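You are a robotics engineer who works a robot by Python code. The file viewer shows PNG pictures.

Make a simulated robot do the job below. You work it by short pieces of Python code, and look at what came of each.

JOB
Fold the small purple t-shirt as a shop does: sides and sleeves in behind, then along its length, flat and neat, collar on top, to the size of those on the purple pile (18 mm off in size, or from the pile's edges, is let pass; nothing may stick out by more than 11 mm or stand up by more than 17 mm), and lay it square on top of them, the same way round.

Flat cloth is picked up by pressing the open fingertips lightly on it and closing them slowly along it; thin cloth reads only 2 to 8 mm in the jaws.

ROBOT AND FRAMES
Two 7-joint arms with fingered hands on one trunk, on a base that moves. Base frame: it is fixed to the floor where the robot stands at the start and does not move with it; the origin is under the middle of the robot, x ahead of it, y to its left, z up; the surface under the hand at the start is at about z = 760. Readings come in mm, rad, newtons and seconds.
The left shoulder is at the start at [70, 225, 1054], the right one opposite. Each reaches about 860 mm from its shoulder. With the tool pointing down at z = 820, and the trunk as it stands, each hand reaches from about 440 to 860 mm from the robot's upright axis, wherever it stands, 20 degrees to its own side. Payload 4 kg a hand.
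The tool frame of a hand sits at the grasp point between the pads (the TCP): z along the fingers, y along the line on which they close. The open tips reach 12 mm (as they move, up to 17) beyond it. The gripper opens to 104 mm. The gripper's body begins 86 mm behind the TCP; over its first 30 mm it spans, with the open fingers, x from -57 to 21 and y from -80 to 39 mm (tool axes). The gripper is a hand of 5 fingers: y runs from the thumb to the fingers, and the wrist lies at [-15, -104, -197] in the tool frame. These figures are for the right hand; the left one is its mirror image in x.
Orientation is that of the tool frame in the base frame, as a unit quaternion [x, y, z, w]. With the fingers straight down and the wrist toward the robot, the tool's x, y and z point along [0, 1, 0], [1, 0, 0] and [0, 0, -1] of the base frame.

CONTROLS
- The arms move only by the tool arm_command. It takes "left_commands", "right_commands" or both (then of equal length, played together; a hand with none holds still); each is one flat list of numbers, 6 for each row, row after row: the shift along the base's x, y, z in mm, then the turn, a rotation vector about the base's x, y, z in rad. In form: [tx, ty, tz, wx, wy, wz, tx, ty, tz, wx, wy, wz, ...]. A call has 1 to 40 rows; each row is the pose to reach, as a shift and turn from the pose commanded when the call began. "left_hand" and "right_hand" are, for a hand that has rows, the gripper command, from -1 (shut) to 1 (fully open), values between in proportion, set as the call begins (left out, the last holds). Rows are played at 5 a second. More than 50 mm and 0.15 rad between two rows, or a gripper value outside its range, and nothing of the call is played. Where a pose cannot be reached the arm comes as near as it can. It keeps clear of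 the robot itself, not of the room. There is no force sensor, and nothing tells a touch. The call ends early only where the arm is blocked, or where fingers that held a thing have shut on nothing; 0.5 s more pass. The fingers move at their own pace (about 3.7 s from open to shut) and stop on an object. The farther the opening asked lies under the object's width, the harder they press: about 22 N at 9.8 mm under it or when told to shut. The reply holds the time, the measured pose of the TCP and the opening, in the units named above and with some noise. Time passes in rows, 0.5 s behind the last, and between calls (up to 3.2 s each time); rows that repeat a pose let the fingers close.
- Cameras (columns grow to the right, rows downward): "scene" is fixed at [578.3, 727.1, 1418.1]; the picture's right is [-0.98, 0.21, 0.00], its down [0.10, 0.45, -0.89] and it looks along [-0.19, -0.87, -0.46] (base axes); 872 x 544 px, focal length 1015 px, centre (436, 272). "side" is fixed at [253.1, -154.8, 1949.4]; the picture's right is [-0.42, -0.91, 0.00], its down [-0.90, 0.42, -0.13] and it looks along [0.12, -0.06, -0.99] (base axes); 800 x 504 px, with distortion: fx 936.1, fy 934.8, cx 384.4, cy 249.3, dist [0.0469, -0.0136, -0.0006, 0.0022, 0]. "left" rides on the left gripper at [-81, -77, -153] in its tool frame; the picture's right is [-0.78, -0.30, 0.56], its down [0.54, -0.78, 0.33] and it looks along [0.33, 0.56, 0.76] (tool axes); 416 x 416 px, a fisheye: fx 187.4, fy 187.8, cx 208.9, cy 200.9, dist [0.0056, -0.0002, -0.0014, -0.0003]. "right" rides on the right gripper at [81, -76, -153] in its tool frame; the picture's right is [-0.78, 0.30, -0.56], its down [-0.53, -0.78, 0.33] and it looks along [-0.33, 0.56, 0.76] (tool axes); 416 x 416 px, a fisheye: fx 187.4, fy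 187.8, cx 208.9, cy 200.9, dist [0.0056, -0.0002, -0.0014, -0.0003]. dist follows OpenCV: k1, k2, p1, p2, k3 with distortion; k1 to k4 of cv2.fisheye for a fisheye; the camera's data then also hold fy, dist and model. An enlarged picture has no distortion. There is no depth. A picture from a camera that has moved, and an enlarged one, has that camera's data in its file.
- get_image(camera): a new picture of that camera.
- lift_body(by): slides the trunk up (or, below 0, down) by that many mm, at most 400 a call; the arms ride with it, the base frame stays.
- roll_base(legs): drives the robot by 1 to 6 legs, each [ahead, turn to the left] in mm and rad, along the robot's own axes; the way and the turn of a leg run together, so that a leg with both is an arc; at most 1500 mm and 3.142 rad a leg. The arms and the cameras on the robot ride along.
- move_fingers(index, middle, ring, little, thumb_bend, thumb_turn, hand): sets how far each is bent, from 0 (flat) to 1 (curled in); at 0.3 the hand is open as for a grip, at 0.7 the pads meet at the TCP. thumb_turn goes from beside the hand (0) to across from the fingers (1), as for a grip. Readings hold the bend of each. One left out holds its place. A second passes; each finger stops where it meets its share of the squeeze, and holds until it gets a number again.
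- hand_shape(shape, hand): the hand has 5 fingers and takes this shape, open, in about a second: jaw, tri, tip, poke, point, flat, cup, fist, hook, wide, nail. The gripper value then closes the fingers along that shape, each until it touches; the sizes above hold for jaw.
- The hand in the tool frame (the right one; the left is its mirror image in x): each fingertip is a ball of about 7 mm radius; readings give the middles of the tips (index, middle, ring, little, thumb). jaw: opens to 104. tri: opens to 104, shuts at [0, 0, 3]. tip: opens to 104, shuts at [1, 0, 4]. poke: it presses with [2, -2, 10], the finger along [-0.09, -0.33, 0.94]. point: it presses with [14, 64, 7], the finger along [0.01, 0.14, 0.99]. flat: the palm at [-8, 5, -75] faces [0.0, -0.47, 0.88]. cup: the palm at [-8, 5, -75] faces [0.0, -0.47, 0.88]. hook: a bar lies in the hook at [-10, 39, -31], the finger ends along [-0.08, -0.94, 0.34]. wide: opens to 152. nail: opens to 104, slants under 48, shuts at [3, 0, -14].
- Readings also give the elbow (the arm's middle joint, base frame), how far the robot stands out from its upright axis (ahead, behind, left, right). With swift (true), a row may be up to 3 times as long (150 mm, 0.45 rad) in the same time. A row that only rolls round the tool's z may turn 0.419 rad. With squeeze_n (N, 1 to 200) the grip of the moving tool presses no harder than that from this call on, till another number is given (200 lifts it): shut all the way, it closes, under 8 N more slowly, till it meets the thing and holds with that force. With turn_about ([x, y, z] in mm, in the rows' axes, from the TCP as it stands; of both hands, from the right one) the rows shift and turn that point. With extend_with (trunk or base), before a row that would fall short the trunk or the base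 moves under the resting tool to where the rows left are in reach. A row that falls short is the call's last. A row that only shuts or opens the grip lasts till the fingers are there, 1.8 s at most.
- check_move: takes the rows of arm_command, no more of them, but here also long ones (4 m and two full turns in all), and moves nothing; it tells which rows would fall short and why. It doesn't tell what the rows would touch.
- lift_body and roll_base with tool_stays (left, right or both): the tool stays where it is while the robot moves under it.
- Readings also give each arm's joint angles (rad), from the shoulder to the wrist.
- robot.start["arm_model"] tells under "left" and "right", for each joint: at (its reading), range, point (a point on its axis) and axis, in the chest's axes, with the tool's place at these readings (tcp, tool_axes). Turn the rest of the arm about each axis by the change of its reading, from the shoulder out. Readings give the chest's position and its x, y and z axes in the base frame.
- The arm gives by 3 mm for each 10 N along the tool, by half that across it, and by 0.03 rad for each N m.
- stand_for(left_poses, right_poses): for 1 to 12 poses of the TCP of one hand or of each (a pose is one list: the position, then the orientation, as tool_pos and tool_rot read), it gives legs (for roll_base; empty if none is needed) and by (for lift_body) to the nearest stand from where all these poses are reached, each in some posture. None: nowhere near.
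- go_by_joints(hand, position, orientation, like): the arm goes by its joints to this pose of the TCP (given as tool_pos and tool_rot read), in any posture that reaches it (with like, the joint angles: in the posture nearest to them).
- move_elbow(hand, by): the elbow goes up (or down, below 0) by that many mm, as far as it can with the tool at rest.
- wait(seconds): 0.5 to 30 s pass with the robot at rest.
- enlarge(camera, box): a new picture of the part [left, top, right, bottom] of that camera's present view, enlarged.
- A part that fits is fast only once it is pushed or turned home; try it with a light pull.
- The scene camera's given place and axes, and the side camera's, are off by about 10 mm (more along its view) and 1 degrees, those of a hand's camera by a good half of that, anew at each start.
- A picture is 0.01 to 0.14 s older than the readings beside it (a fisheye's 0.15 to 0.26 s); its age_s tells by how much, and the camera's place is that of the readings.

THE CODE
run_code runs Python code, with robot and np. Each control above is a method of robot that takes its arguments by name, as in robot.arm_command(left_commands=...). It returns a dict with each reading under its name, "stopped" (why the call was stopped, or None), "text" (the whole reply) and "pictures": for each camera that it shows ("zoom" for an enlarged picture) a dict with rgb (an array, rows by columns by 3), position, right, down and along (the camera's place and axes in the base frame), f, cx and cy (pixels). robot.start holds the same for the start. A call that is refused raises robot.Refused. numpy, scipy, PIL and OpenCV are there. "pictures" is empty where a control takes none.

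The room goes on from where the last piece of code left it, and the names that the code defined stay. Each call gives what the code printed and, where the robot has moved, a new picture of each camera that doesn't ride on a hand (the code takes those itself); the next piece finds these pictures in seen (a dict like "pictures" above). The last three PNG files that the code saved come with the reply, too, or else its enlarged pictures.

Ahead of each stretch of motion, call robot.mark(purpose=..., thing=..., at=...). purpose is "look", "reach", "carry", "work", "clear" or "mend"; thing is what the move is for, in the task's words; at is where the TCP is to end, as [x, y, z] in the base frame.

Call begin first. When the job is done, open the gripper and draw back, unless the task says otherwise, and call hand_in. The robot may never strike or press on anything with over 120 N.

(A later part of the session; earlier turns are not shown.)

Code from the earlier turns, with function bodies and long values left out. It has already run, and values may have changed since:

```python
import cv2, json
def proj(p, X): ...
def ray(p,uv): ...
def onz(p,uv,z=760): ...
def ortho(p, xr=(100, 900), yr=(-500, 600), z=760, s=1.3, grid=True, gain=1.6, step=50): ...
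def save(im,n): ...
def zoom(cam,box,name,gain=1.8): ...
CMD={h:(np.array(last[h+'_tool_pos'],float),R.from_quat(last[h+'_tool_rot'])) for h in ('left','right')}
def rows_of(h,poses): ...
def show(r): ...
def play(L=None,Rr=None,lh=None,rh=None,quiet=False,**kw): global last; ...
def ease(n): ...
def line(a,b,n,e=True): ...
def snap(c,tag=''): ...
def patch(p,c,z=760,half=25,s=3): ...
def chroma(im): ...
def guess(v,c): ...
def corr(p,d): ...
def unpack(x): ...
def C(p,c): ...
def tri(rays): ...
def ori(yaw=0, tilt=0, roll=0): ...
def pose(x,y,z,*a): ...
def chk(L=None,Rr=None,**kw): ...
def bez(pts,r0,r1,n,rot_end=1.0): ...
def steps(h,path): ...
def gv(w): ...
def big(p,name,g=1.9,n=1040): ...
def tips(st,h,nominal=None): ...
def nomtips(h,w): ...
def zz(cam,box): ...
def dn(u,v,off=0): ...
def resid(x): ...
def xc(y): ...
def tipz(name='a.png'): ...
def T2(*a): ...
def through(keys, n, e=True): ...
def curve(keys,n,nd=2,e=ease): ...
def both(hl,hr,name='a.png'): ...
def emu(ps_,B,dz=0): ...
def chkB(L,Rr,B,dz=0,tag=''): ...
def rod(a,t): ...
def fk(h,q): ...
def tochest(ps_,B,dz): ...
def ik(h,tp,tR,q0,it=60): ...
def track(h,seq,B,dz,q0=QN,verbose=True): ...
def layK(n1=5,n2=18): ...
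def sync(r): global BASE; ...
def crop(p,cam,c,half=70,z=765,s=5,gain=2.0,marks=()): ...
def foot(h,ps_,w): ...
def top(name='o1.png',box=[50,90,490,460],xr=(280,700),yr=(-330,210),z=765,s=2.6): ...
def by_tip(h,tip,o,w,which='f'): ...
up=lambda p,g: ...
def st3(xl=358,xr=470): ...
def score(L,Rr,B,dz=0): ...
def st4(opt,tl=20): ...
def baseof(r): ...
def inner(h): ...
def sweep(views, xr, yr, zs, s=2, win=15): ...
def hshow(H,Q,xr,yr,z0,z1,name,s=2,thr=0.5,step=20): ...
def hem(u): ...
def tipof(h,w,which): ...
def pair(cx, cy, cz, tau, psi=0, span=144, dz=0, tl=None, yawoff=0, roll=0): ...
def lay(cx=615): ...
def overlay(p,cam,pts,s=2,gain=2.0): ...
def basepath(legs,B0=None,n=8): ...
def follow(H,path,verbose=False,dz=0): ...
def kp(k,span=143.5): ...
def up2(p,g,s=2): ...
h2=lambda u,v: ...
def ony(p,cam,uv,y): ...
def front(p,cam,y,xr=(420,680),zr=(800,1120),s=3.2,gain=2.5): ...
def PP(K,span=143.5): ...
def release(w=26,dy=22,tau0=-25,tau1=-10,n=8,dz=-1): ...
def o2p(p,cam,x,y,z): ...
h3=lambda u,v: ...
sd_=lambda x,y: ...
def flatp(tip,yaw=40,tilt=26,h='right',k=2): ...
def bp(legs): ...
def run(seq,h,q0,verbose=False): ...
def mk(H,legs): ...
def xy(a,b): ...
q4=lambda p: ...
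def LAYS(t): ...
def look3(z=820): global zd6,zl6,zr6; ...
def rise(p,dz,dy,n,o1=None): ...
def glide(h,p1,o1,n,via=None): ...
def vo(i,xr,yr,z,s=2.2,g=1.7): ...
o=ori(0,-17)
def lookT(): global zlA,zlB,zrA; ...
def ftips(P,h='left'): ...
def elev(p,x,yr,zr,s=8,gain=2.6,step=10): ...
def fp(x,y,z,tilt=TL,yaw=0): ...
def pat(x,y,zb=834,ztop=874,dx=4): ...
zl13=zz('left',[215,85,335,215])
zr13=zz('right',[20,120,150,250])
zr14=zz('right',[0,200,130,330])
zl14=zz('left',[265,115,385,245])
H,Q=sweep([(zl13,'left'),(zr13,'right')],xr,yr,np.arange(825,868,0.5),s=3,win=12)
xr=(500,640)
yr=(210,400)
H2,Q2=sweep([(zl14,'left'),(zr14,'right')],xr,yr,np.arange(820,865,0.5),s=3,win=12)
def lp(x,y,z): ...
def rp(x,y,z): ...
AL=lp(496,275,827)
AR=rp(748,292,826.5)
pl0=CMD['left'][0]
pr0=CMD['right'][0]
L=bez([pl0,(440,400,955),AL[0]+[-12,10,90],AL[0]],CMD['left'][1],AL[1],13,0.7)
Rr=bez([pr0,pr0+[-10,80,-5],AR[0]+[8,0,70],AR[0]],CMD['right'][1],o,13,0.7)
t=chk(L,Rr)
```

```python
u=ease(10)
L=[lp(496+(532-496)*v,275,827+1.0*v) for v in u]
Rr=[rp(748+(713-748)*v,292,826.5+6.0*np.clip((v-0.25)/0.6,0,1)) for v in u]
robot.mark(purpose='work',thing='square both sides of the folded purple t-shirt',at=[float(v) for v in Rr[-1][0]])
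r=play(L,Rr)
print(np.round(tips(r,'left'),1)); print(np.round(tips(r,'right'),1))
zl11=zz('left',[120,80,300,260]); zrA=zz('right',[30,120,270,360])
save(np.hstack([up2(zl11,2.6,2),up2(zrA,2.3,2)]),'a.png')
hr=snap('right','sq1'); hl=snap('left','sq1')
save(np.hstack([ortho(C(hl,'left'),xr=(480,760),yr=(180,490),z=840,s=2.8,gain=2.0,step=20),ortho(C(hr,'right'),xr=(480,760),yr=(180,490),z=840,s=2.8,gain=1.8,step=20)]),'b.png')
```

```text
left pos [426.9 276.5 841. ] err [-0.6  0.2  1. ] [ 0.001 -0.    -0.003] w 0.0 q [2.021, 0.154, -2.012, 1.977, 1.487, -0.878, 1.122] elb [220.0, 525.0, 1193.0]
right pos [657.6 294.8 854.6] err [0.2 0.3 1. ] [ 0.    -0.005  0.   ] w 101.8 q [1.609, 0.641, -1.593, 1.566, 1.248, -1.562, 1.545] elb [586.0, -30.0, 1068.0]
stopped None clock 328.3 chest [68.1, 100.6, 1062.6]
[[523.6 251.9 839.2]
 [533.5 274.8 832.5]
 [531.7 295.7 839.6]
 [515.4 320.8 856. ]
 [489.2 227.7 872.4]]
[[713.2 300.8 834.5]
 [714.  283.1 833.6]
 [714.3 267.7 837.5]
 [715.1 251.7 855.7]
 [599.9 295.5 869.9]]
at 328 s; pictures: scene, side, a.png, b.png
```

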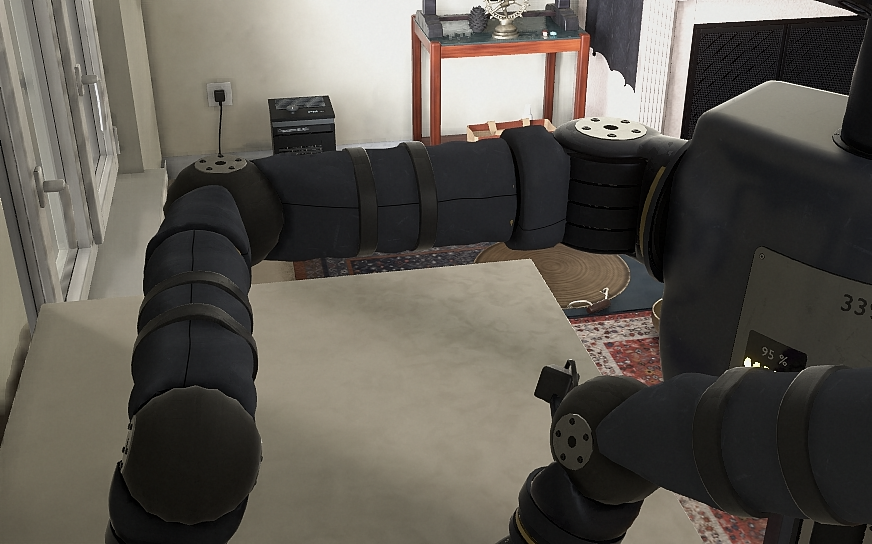

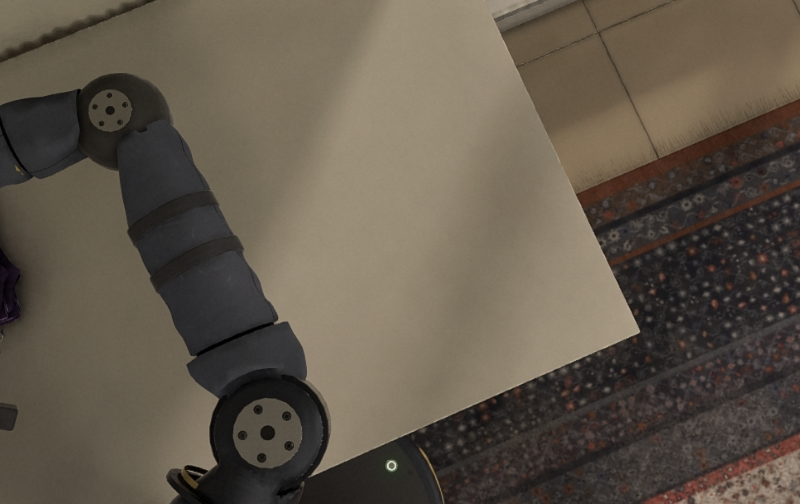

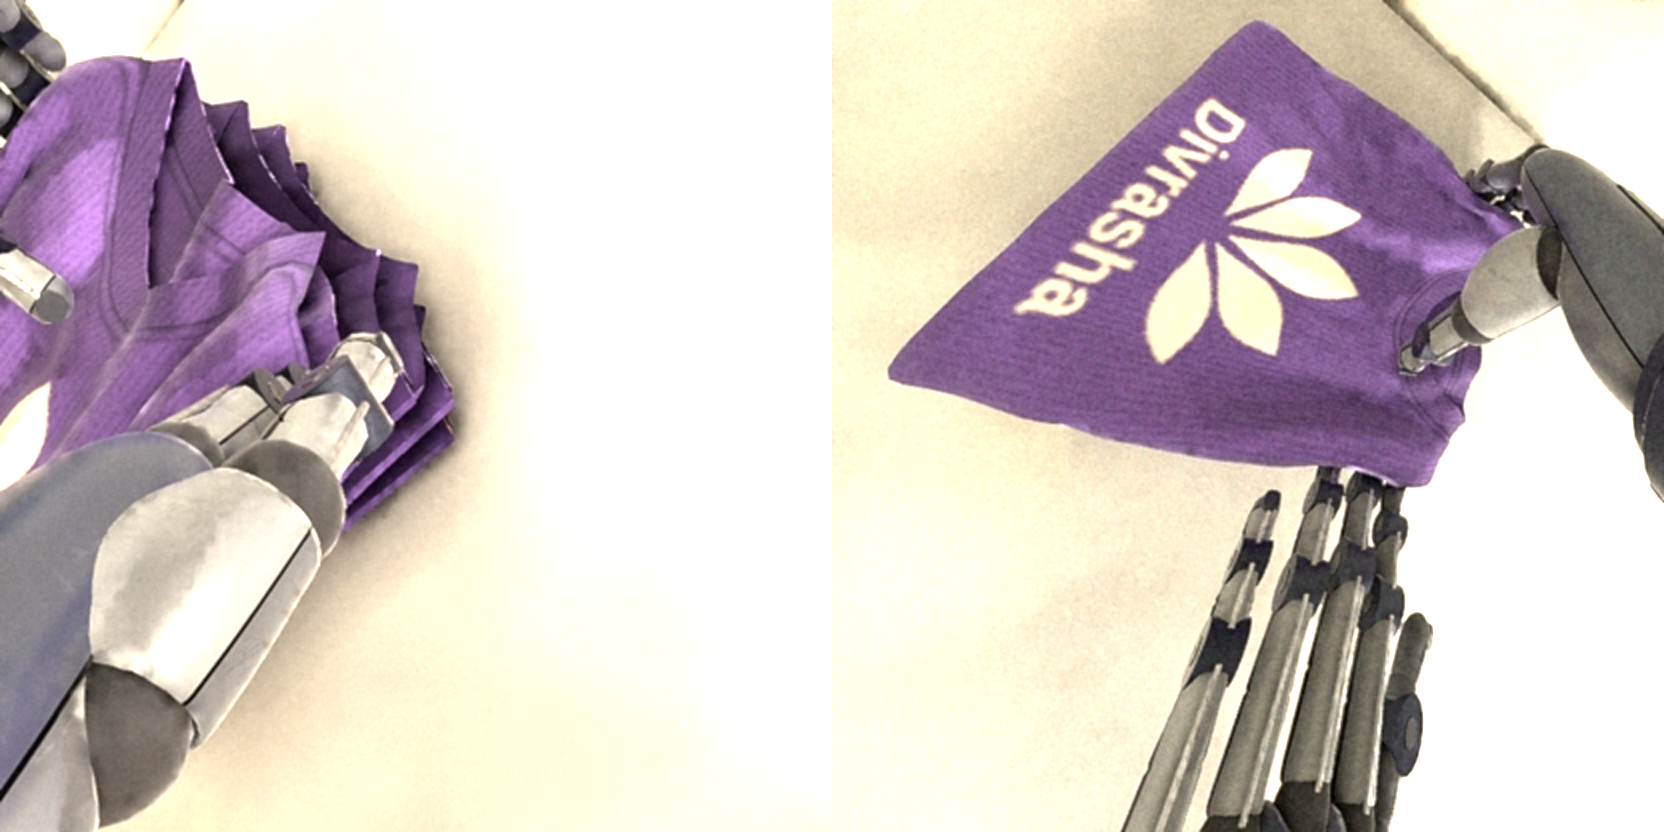

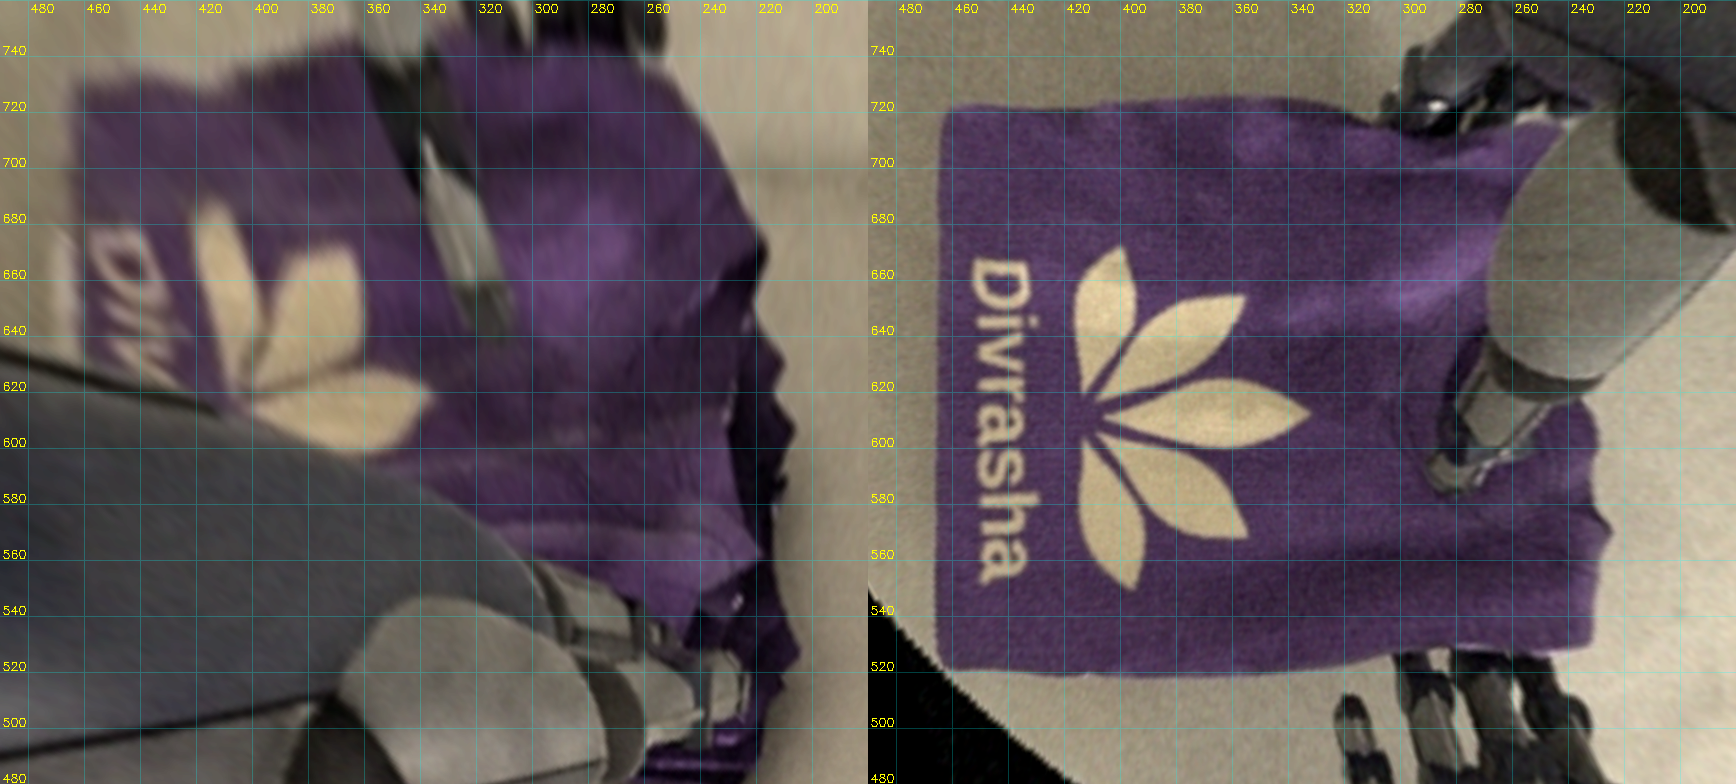

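```python
u=ease(7)
L=[lp(532+(490-532)*v,275,828-1.0*v) for v in u]
Rr=[rp(713+(750-713)*v,292,832.5-2*v) for v in u]
r=play(L,Rr)
zl11=zz('left',[120,80,300,260]); zrA=zz('right',[20,110,270,360])
save(np.hstack([up2(zl11,2.6,2),up2(zrA,2.3,2)]),'a.png')
hr=snap('right','sq2'); hl=snap('left','sq2'); zd8=zz('side',[0,240,60,345])
save(np.hstack([ortho(C(hr,'right'),xr=(480,760),yr=(180,490),z=840,s=2.8,gain=1.8,step=20),cv2.resize(ortho(C(zd8,'side'),xr=(490,600),yr=(190,290),z=830,s=7,gain=2.2,step=10),(712,784))]),'b.png')
```

```text
left pos [385.2 277.  839.6] err [-0.3  0.7  0.6] [ 0.001 -0.    -0.003] w 0.0 q [2.061, 0.204, -2.026, 2.136, 1.414, -0.876, 1.248] elb [204.0, 534.0, 1203.0]
right pos [694.  295.2 852.4] err [-0.4  0.7  0.8] [ 0.    -0.001  0.   ] w 101.8 q [1.599, 0.623, -1.585, 1.426, 1.244, -1.525, 1.429] elb [585.0, -24.0, 1065.0]
stopped None clock 330.2 chest [68.1, 100.7, 1062.0]
at 330 s; pictures: scene, side, a.png, b.png
```

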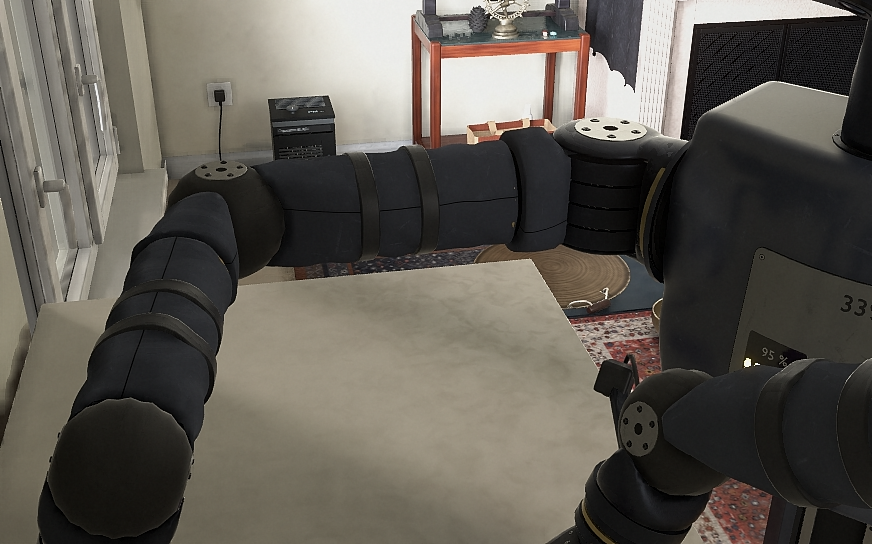

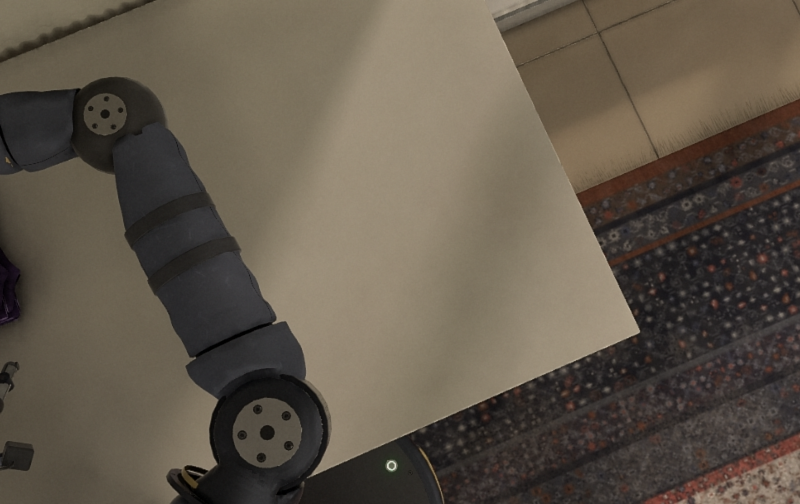

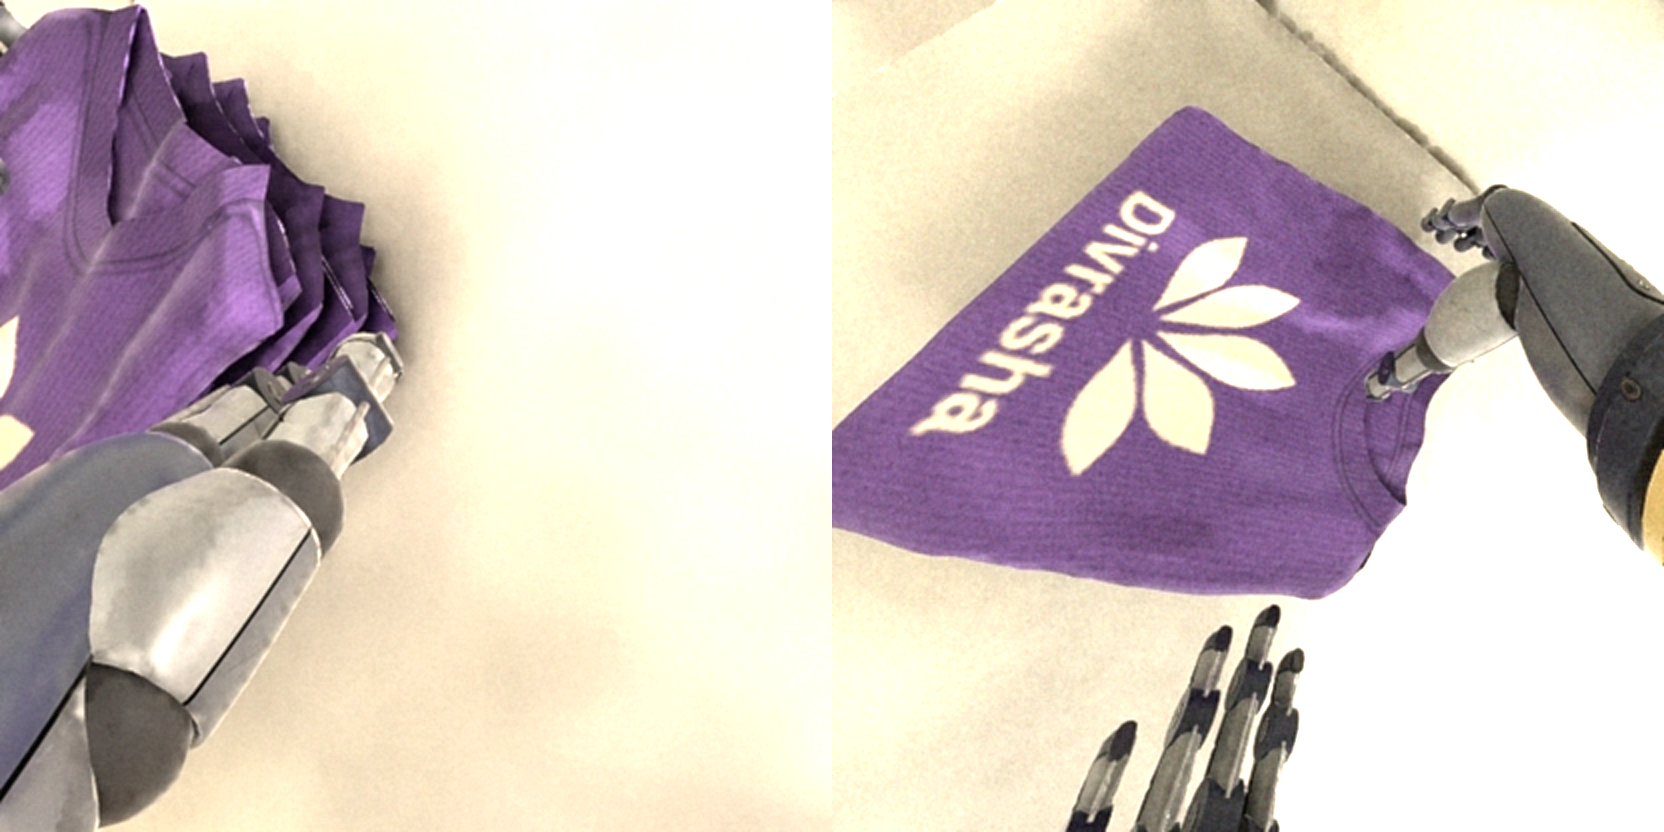

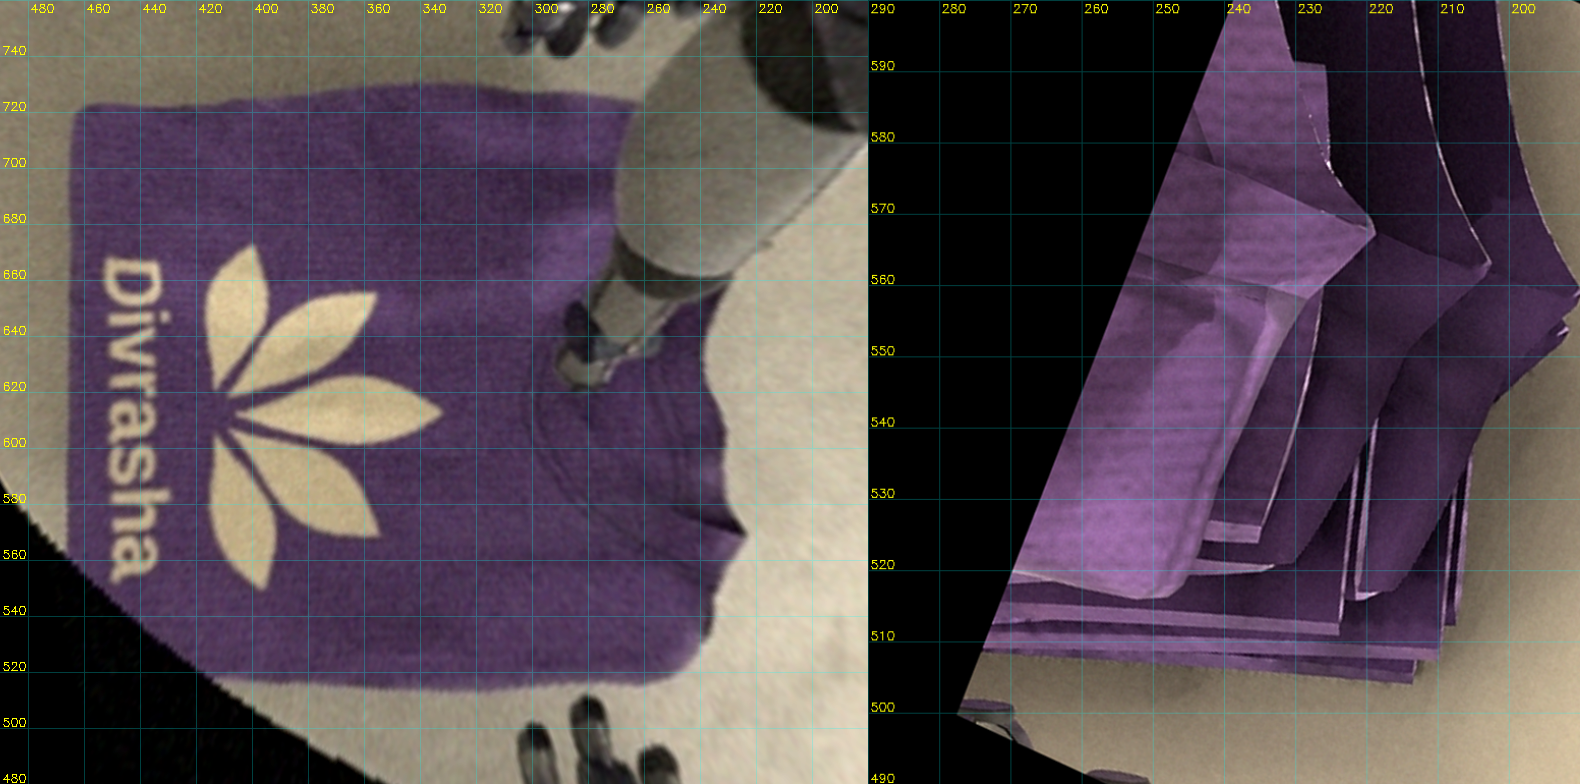

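```python
zl13=zz('left',[100,95,210,205]); zr13=zz('right',[90,130,250,290]); print(np.round(C(zl13,'left')['position']))
xr=(600,750);yr=(230,470)
H,Q=sweep([(zl13,'left'),(zr13,'right')],xr,yr,np.arange(825,868,0.5),s=3,win=12); hshow(H,Q,xr,yr,825,865,'c.png',s=3,thr=0.4,step=10)
save(np.hstack([up2(zl13,2.4,2),up2(zr13,2.2,2)]),'a.png')
```

```text
[346. 207. 997.]
at 330 s; pictures: c.png, a.png
```

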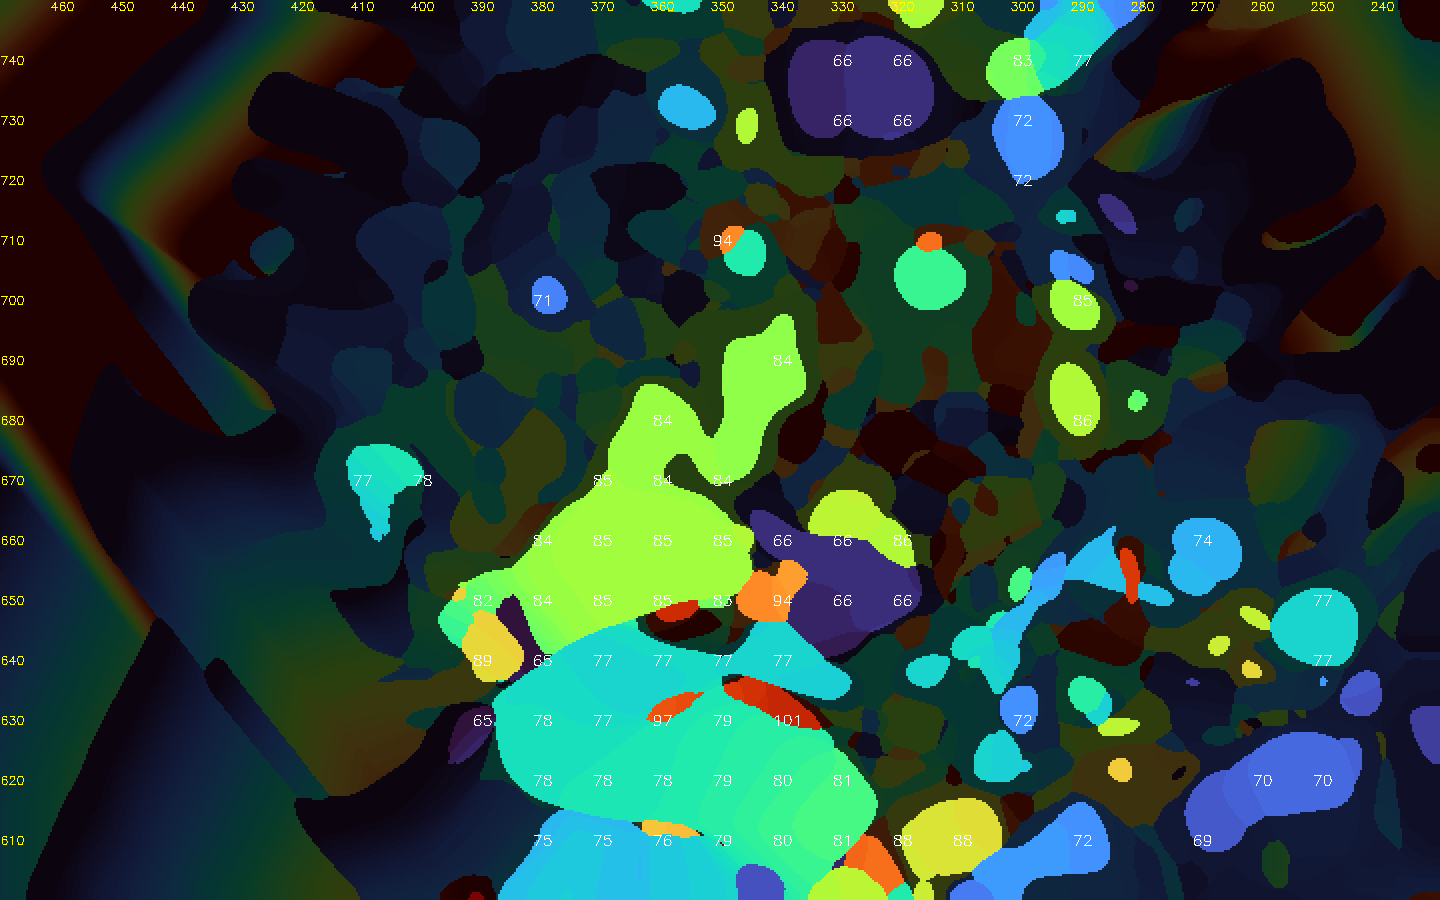

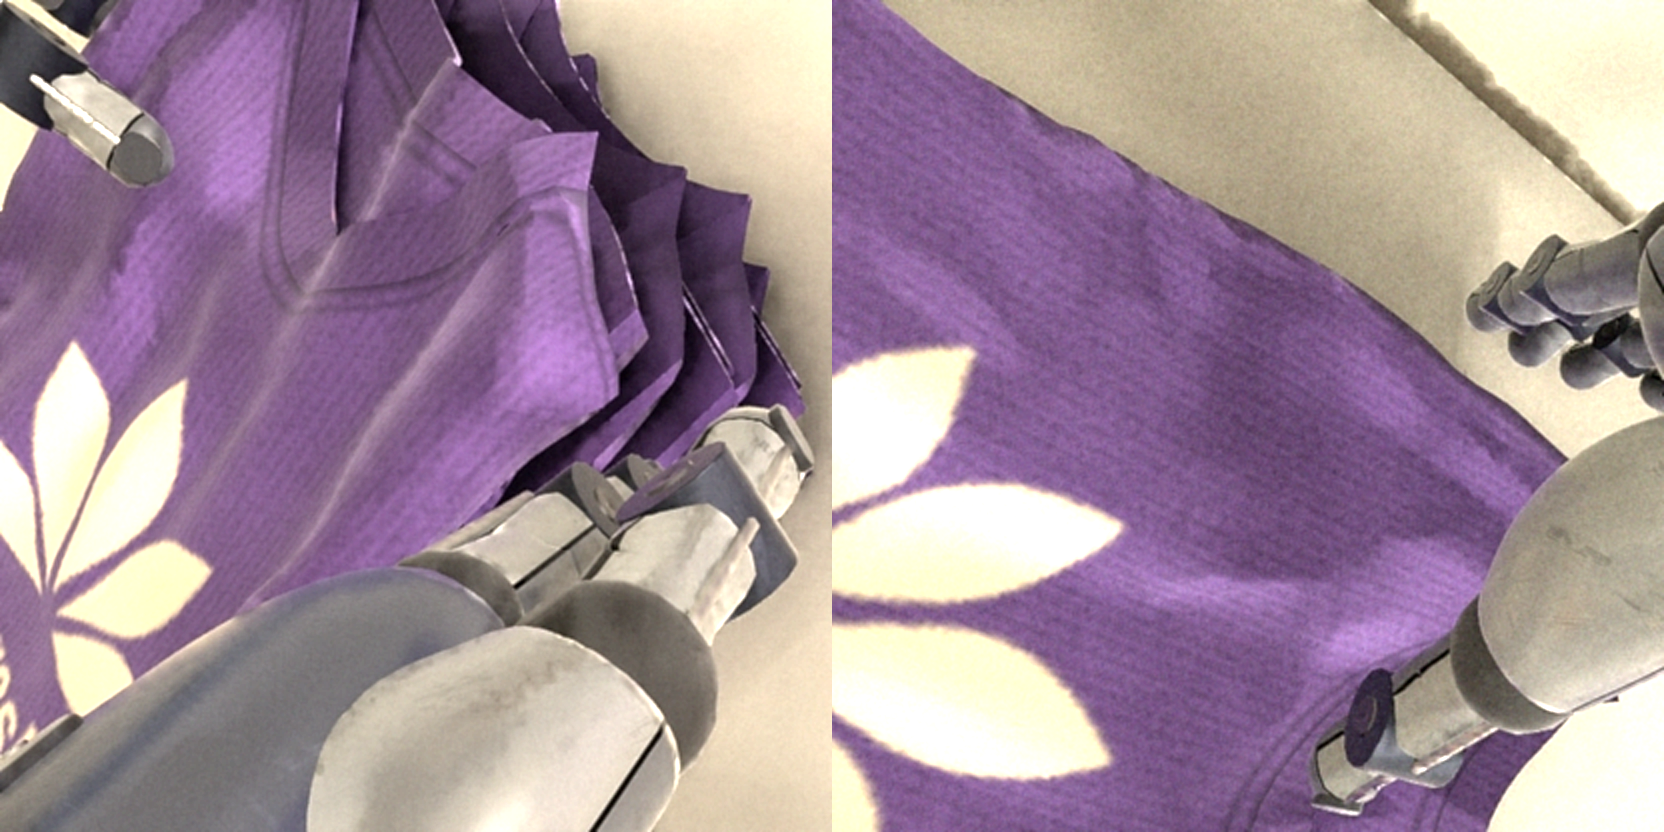

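```python
L=[lp(490+3*v,275+53*v,827) for v in ease(4)]; Rr=[rp(750-3*v,292+55*v,830.5-2*v) for v in ease(4)]
u=ease(9)
L+=[lp(493+(531-493)*v,328,827+1.0*v) for v in u]; Rr+=[rp(747+(712-747)*v,347,828.5+4.5*np.clip((v-0.25)/0.6,0,1)) for v in u]
L+=[L[-1]]*2; Rr+=[Rr[-1]]*2
u=ease(7)
L+=[lp(531+(490-531)*v,328,828-1.0*v) for v in u]; Rr+=[rp(712+(750-712)*v,347,833-2*v) for v in u]
t=chk(L,Rr)
if t.startswith('every'):
    robot.mark(purpose='work',thing='square both sides of the folded purple t-shirt',at=[float(v) for v in Rr[13][0]])
    r=play(L,Rr)
    zl11=zz('left',[110,80,290,260]); zrA=zz('right',[20,110,270,360])
    save(np.hstack([up2(zl11,2.6,2),up2(zrA,2.3,2)]),'a.png')
    hr=snap('right','sq3'); hl=snap('left','sq3'); zd8=zz('side',[0,240,60,345])
    save(np.hstack([ortho(C(hr,'right'),xr=(480,760),yr=(180,490),z=840,s=2.8,gain=1.8,step=20),cv2.resize(ortho(C(zd8,'side'),xr=(490,600),yr=(190,290),z=830,s=7,gain=2.2,step=10),(712,784))]),'b.png')
```

```text
every row is in reach
left fingertips at the last pose, as now bent (base frame): [[482.0, 306.0, 838.0], [493.0, 326.0, 831.0], [489.0, 349.0, 837.0], [473.0, 374.0, 855.0], [447.0, 282.0, 871.0]]
right fingertips at the last pose, as now bent (base frame): [[750.0, 356.0, 832.0], [749.0, 339.0, 832.0], [751.0, 323.0, 835.0], [752.0, 307.0, 854.0], [636.0, 350.0, 868.0]]
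left pos [384.9 329.6 839.8] err [-0.6  0.3  0.8] [ 0.001 -0.    -0.003] w 0.0 q [2.063, 0.349, -2.084, 2.136, 1.435, -0.845, 1.086] elb [169.0, 567.0, 1198.0]
right pos [694.2 350.  852.3] err [-0.2  0.5  0.2] [ 0.    -0.005  0.   ] w 101.8 q [1.602, 0.449, -1.599, 1.225, 1.255, -1.508, 1.407] elb [577.0, 33.0, 1067.0]
stopped None clock 335.0 chest [68.1, 100.7, 1062.7]
at 335 s; pictures: scene, side, a.png, b.png
```

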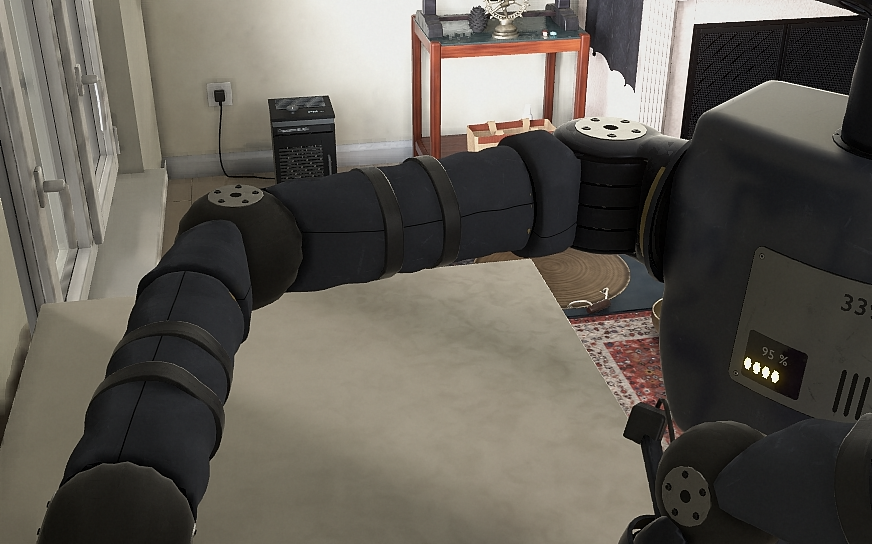

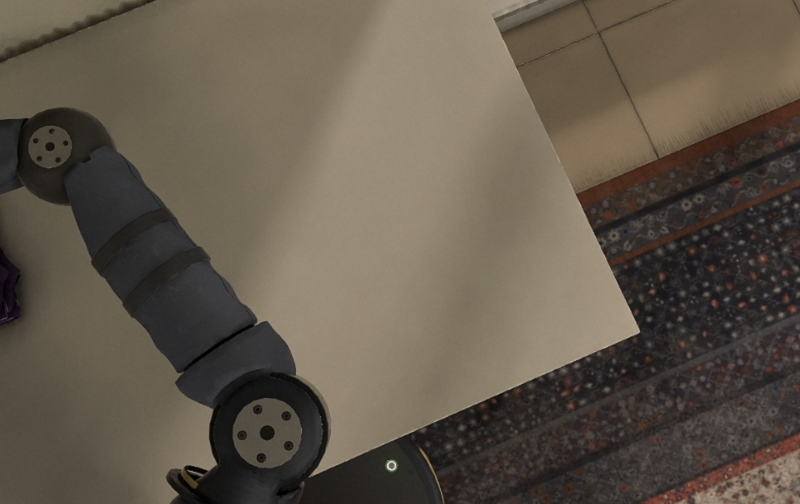

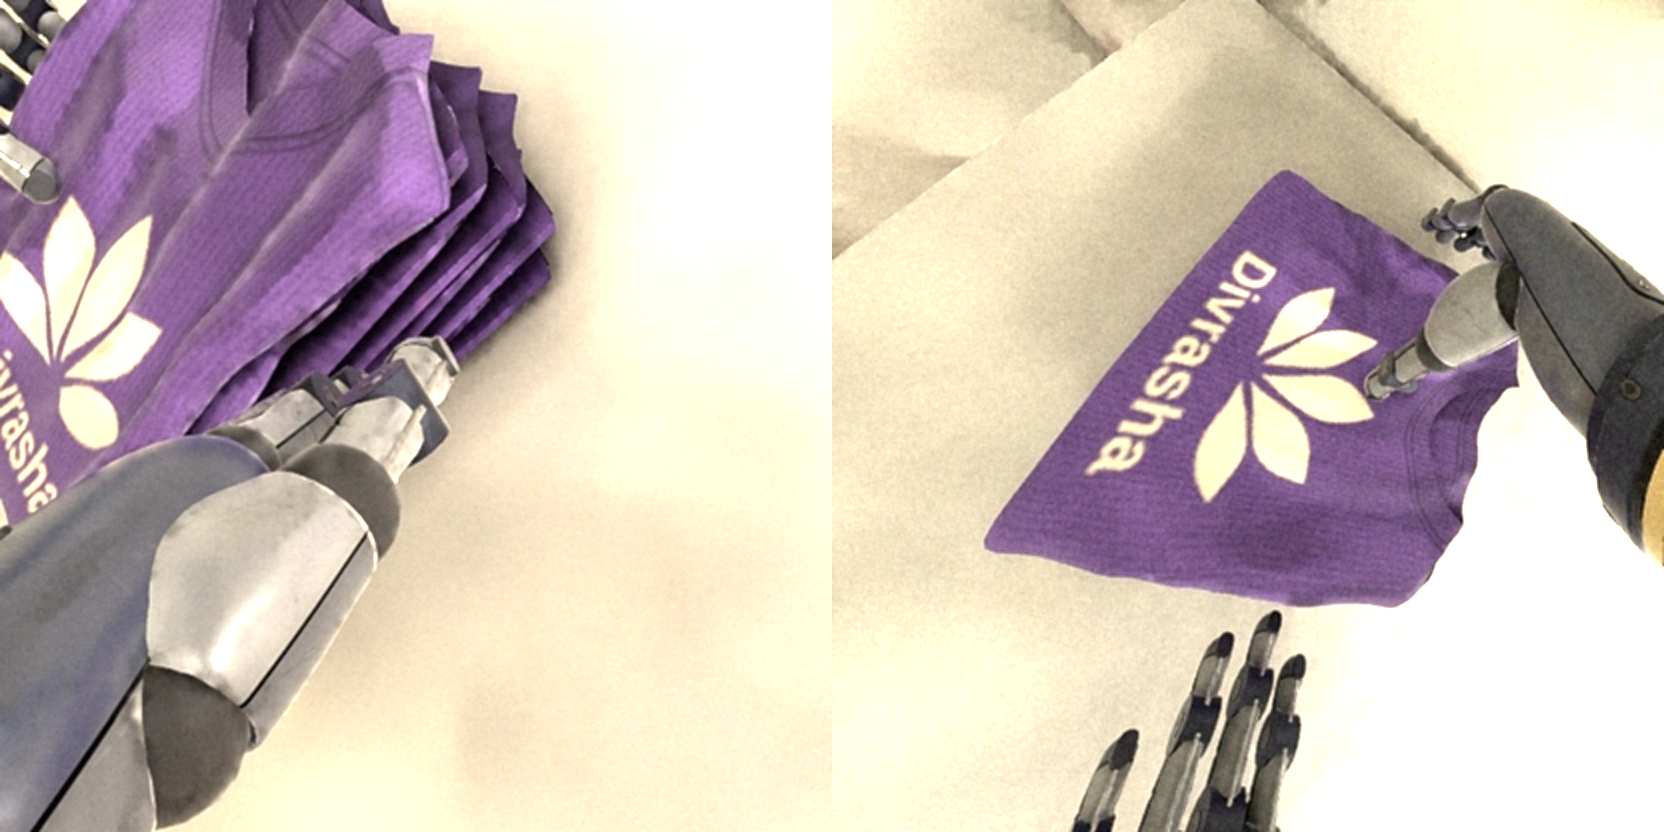

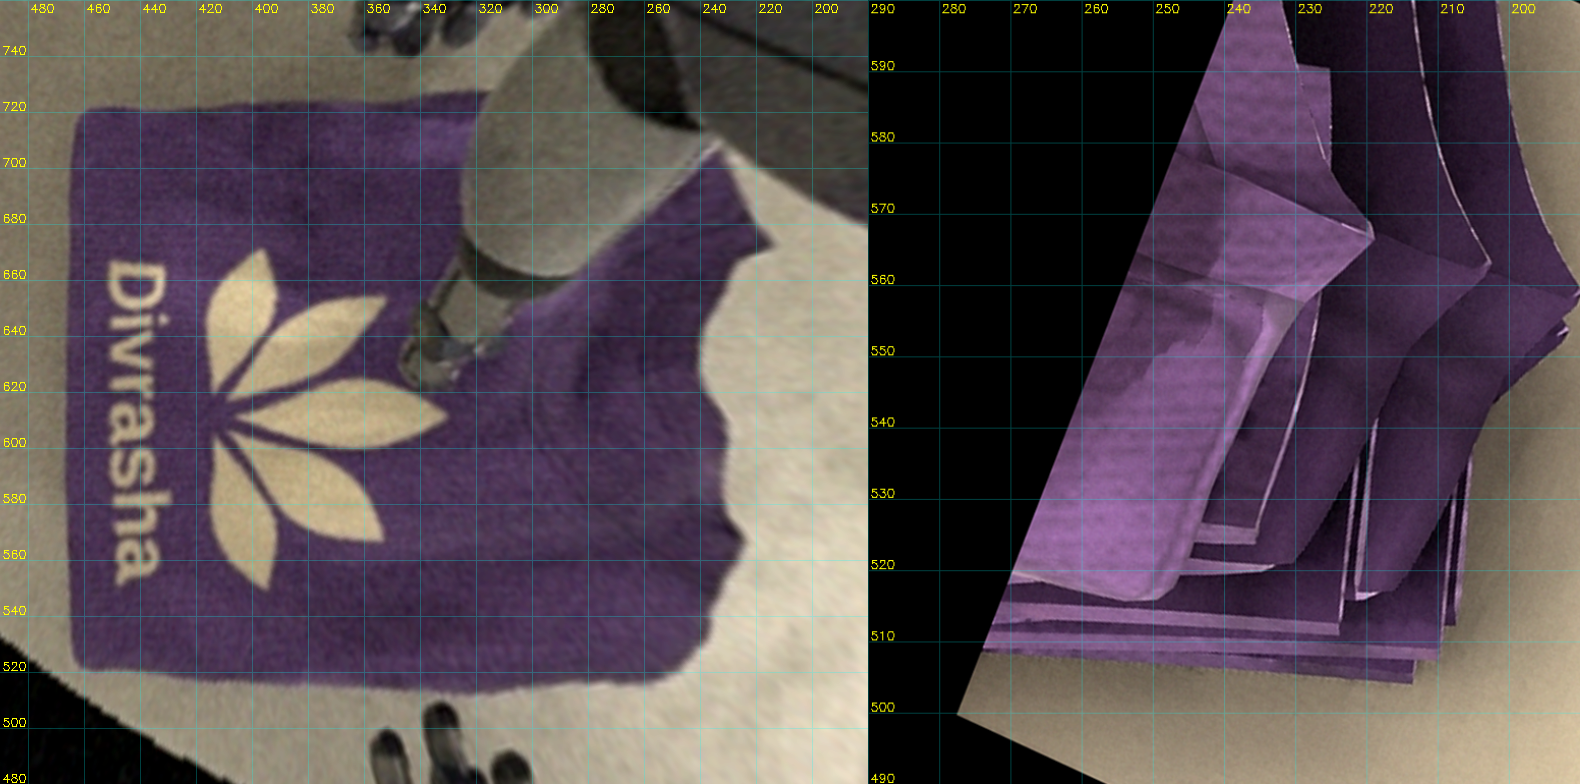

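```python
zl15=zz('left',[140,100,260,220]); zl15b=zz('left',[100,100,220,220]); zr15=zz('right',[40,190,200,350]); zr15b=zz('right',[110,130,250,270])
pl0=CMD['left'][0]; pr0=CMD['right'][0]
L=bez([pl0,pl0+[-8,0,90],(450,430,950),(505,490,950)],CMD['left'][1],ori(-10,5),11)
Rr=bez([pr0,pr0+[12,0,85],(725,280,965),(730,170,960)],CMD['right'][1],ori(8,-12),11)
print(np.round([ftips(p)[1] for p in L]))
t=chk(L,Rr)
if t.startswith('every'):
    robot.mark(purpose='clear',thing='folded purple t-shirt on the pile: draw both hands back',at=[730.,170.,960.])
    r=play(L,Rr)
    zl12=zz('left',[210,90,380,260]); zr12=zz('right',[0,110,150,330])
    save(np.hstack([ortho(C(zl12,'left'),xr=(480,760),yr=(180,490),z=840,s=2.8,gain=2.3,step=20),ortho(C(zr12,'right'),xr=(480,760),yr=(180,490),z=840,s=2.8,gain=2.3,step=20)]),'b.png')
    zl13=zz('left',[215,90,335,220]); zr13=zz('right',[20,120,150,250]); zr14=zz('right',[0,200,130,330]); zl14=zz('left',[260,120,380,250])
    save(np.hstack([cv2.resize(up2(zl13,2.2,1),(830,900)),cv2.resize(up2(zl14,2.2,1),(830,900))]),'a.png')
    xr=(610,750);yr=(210,470)
    H,Q=sweep([(zl13,'left'),(zr13,'right')],xr,yr,np.arange(825,868,0.5),s=3,win=12); hshow(H,Q,xr,yr,825,865,'c.png',s=3,thr=0.4,step=10)
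```

```text
[[490. 329. 843.]
 [491. 332. 864.]
 [497. 342. 888.]
 [508. 358. 911.]
 [522. 378. 929.]
 [539. 399. 944.]
 [556. 421. 955.]
 [572. 441. 963.]
 [586. 459. 968.]
 [598. 473. 972.]
 [607. 484. 974.]]
every row is in reach
left fingertips at the last pose, as now bent (base frame): [[594.0, 462.0, 983.0], [608.0, 482.0, 979.0], [604.0, 505.0, 983.0], [584.0, 532.0, 993.0], [549.0, 442.0, 1003.0]]
right fingertips at the last pose, as now bent (base frame): [[785.0, 184.0, 945.0], [788.0, 167.0, 944.0], [791.0, 151.0, 948.0], [793.0, 136.0, 967.0], [671.0, 162.0, 971.0]]
left pos [504.6 490.4 950.7] err [-0.4  0.4  0.7] [-0.002  0.001  0.002] w 0.0 q [2.023, 0.642, -1.953, 1.719, 1.719, -0.71, 0.293] elb [93.0, 619.0, 1171.0]
right pos [729.9 170.3 960.3] err [-0.1  0.3  0.3] [ 0.002 -0.     0.004] w 101.8 q [1.778, 0.965, -1.517, 1.621, 1.306, -1.595, 1.1] elb [569.0, -138.0, 1101.0]
stopped None clock 337.5 chest [68.2, 100.6, 1062.7]
at 338 s; pictures: scene, side, b.png, a.png, c.png
```

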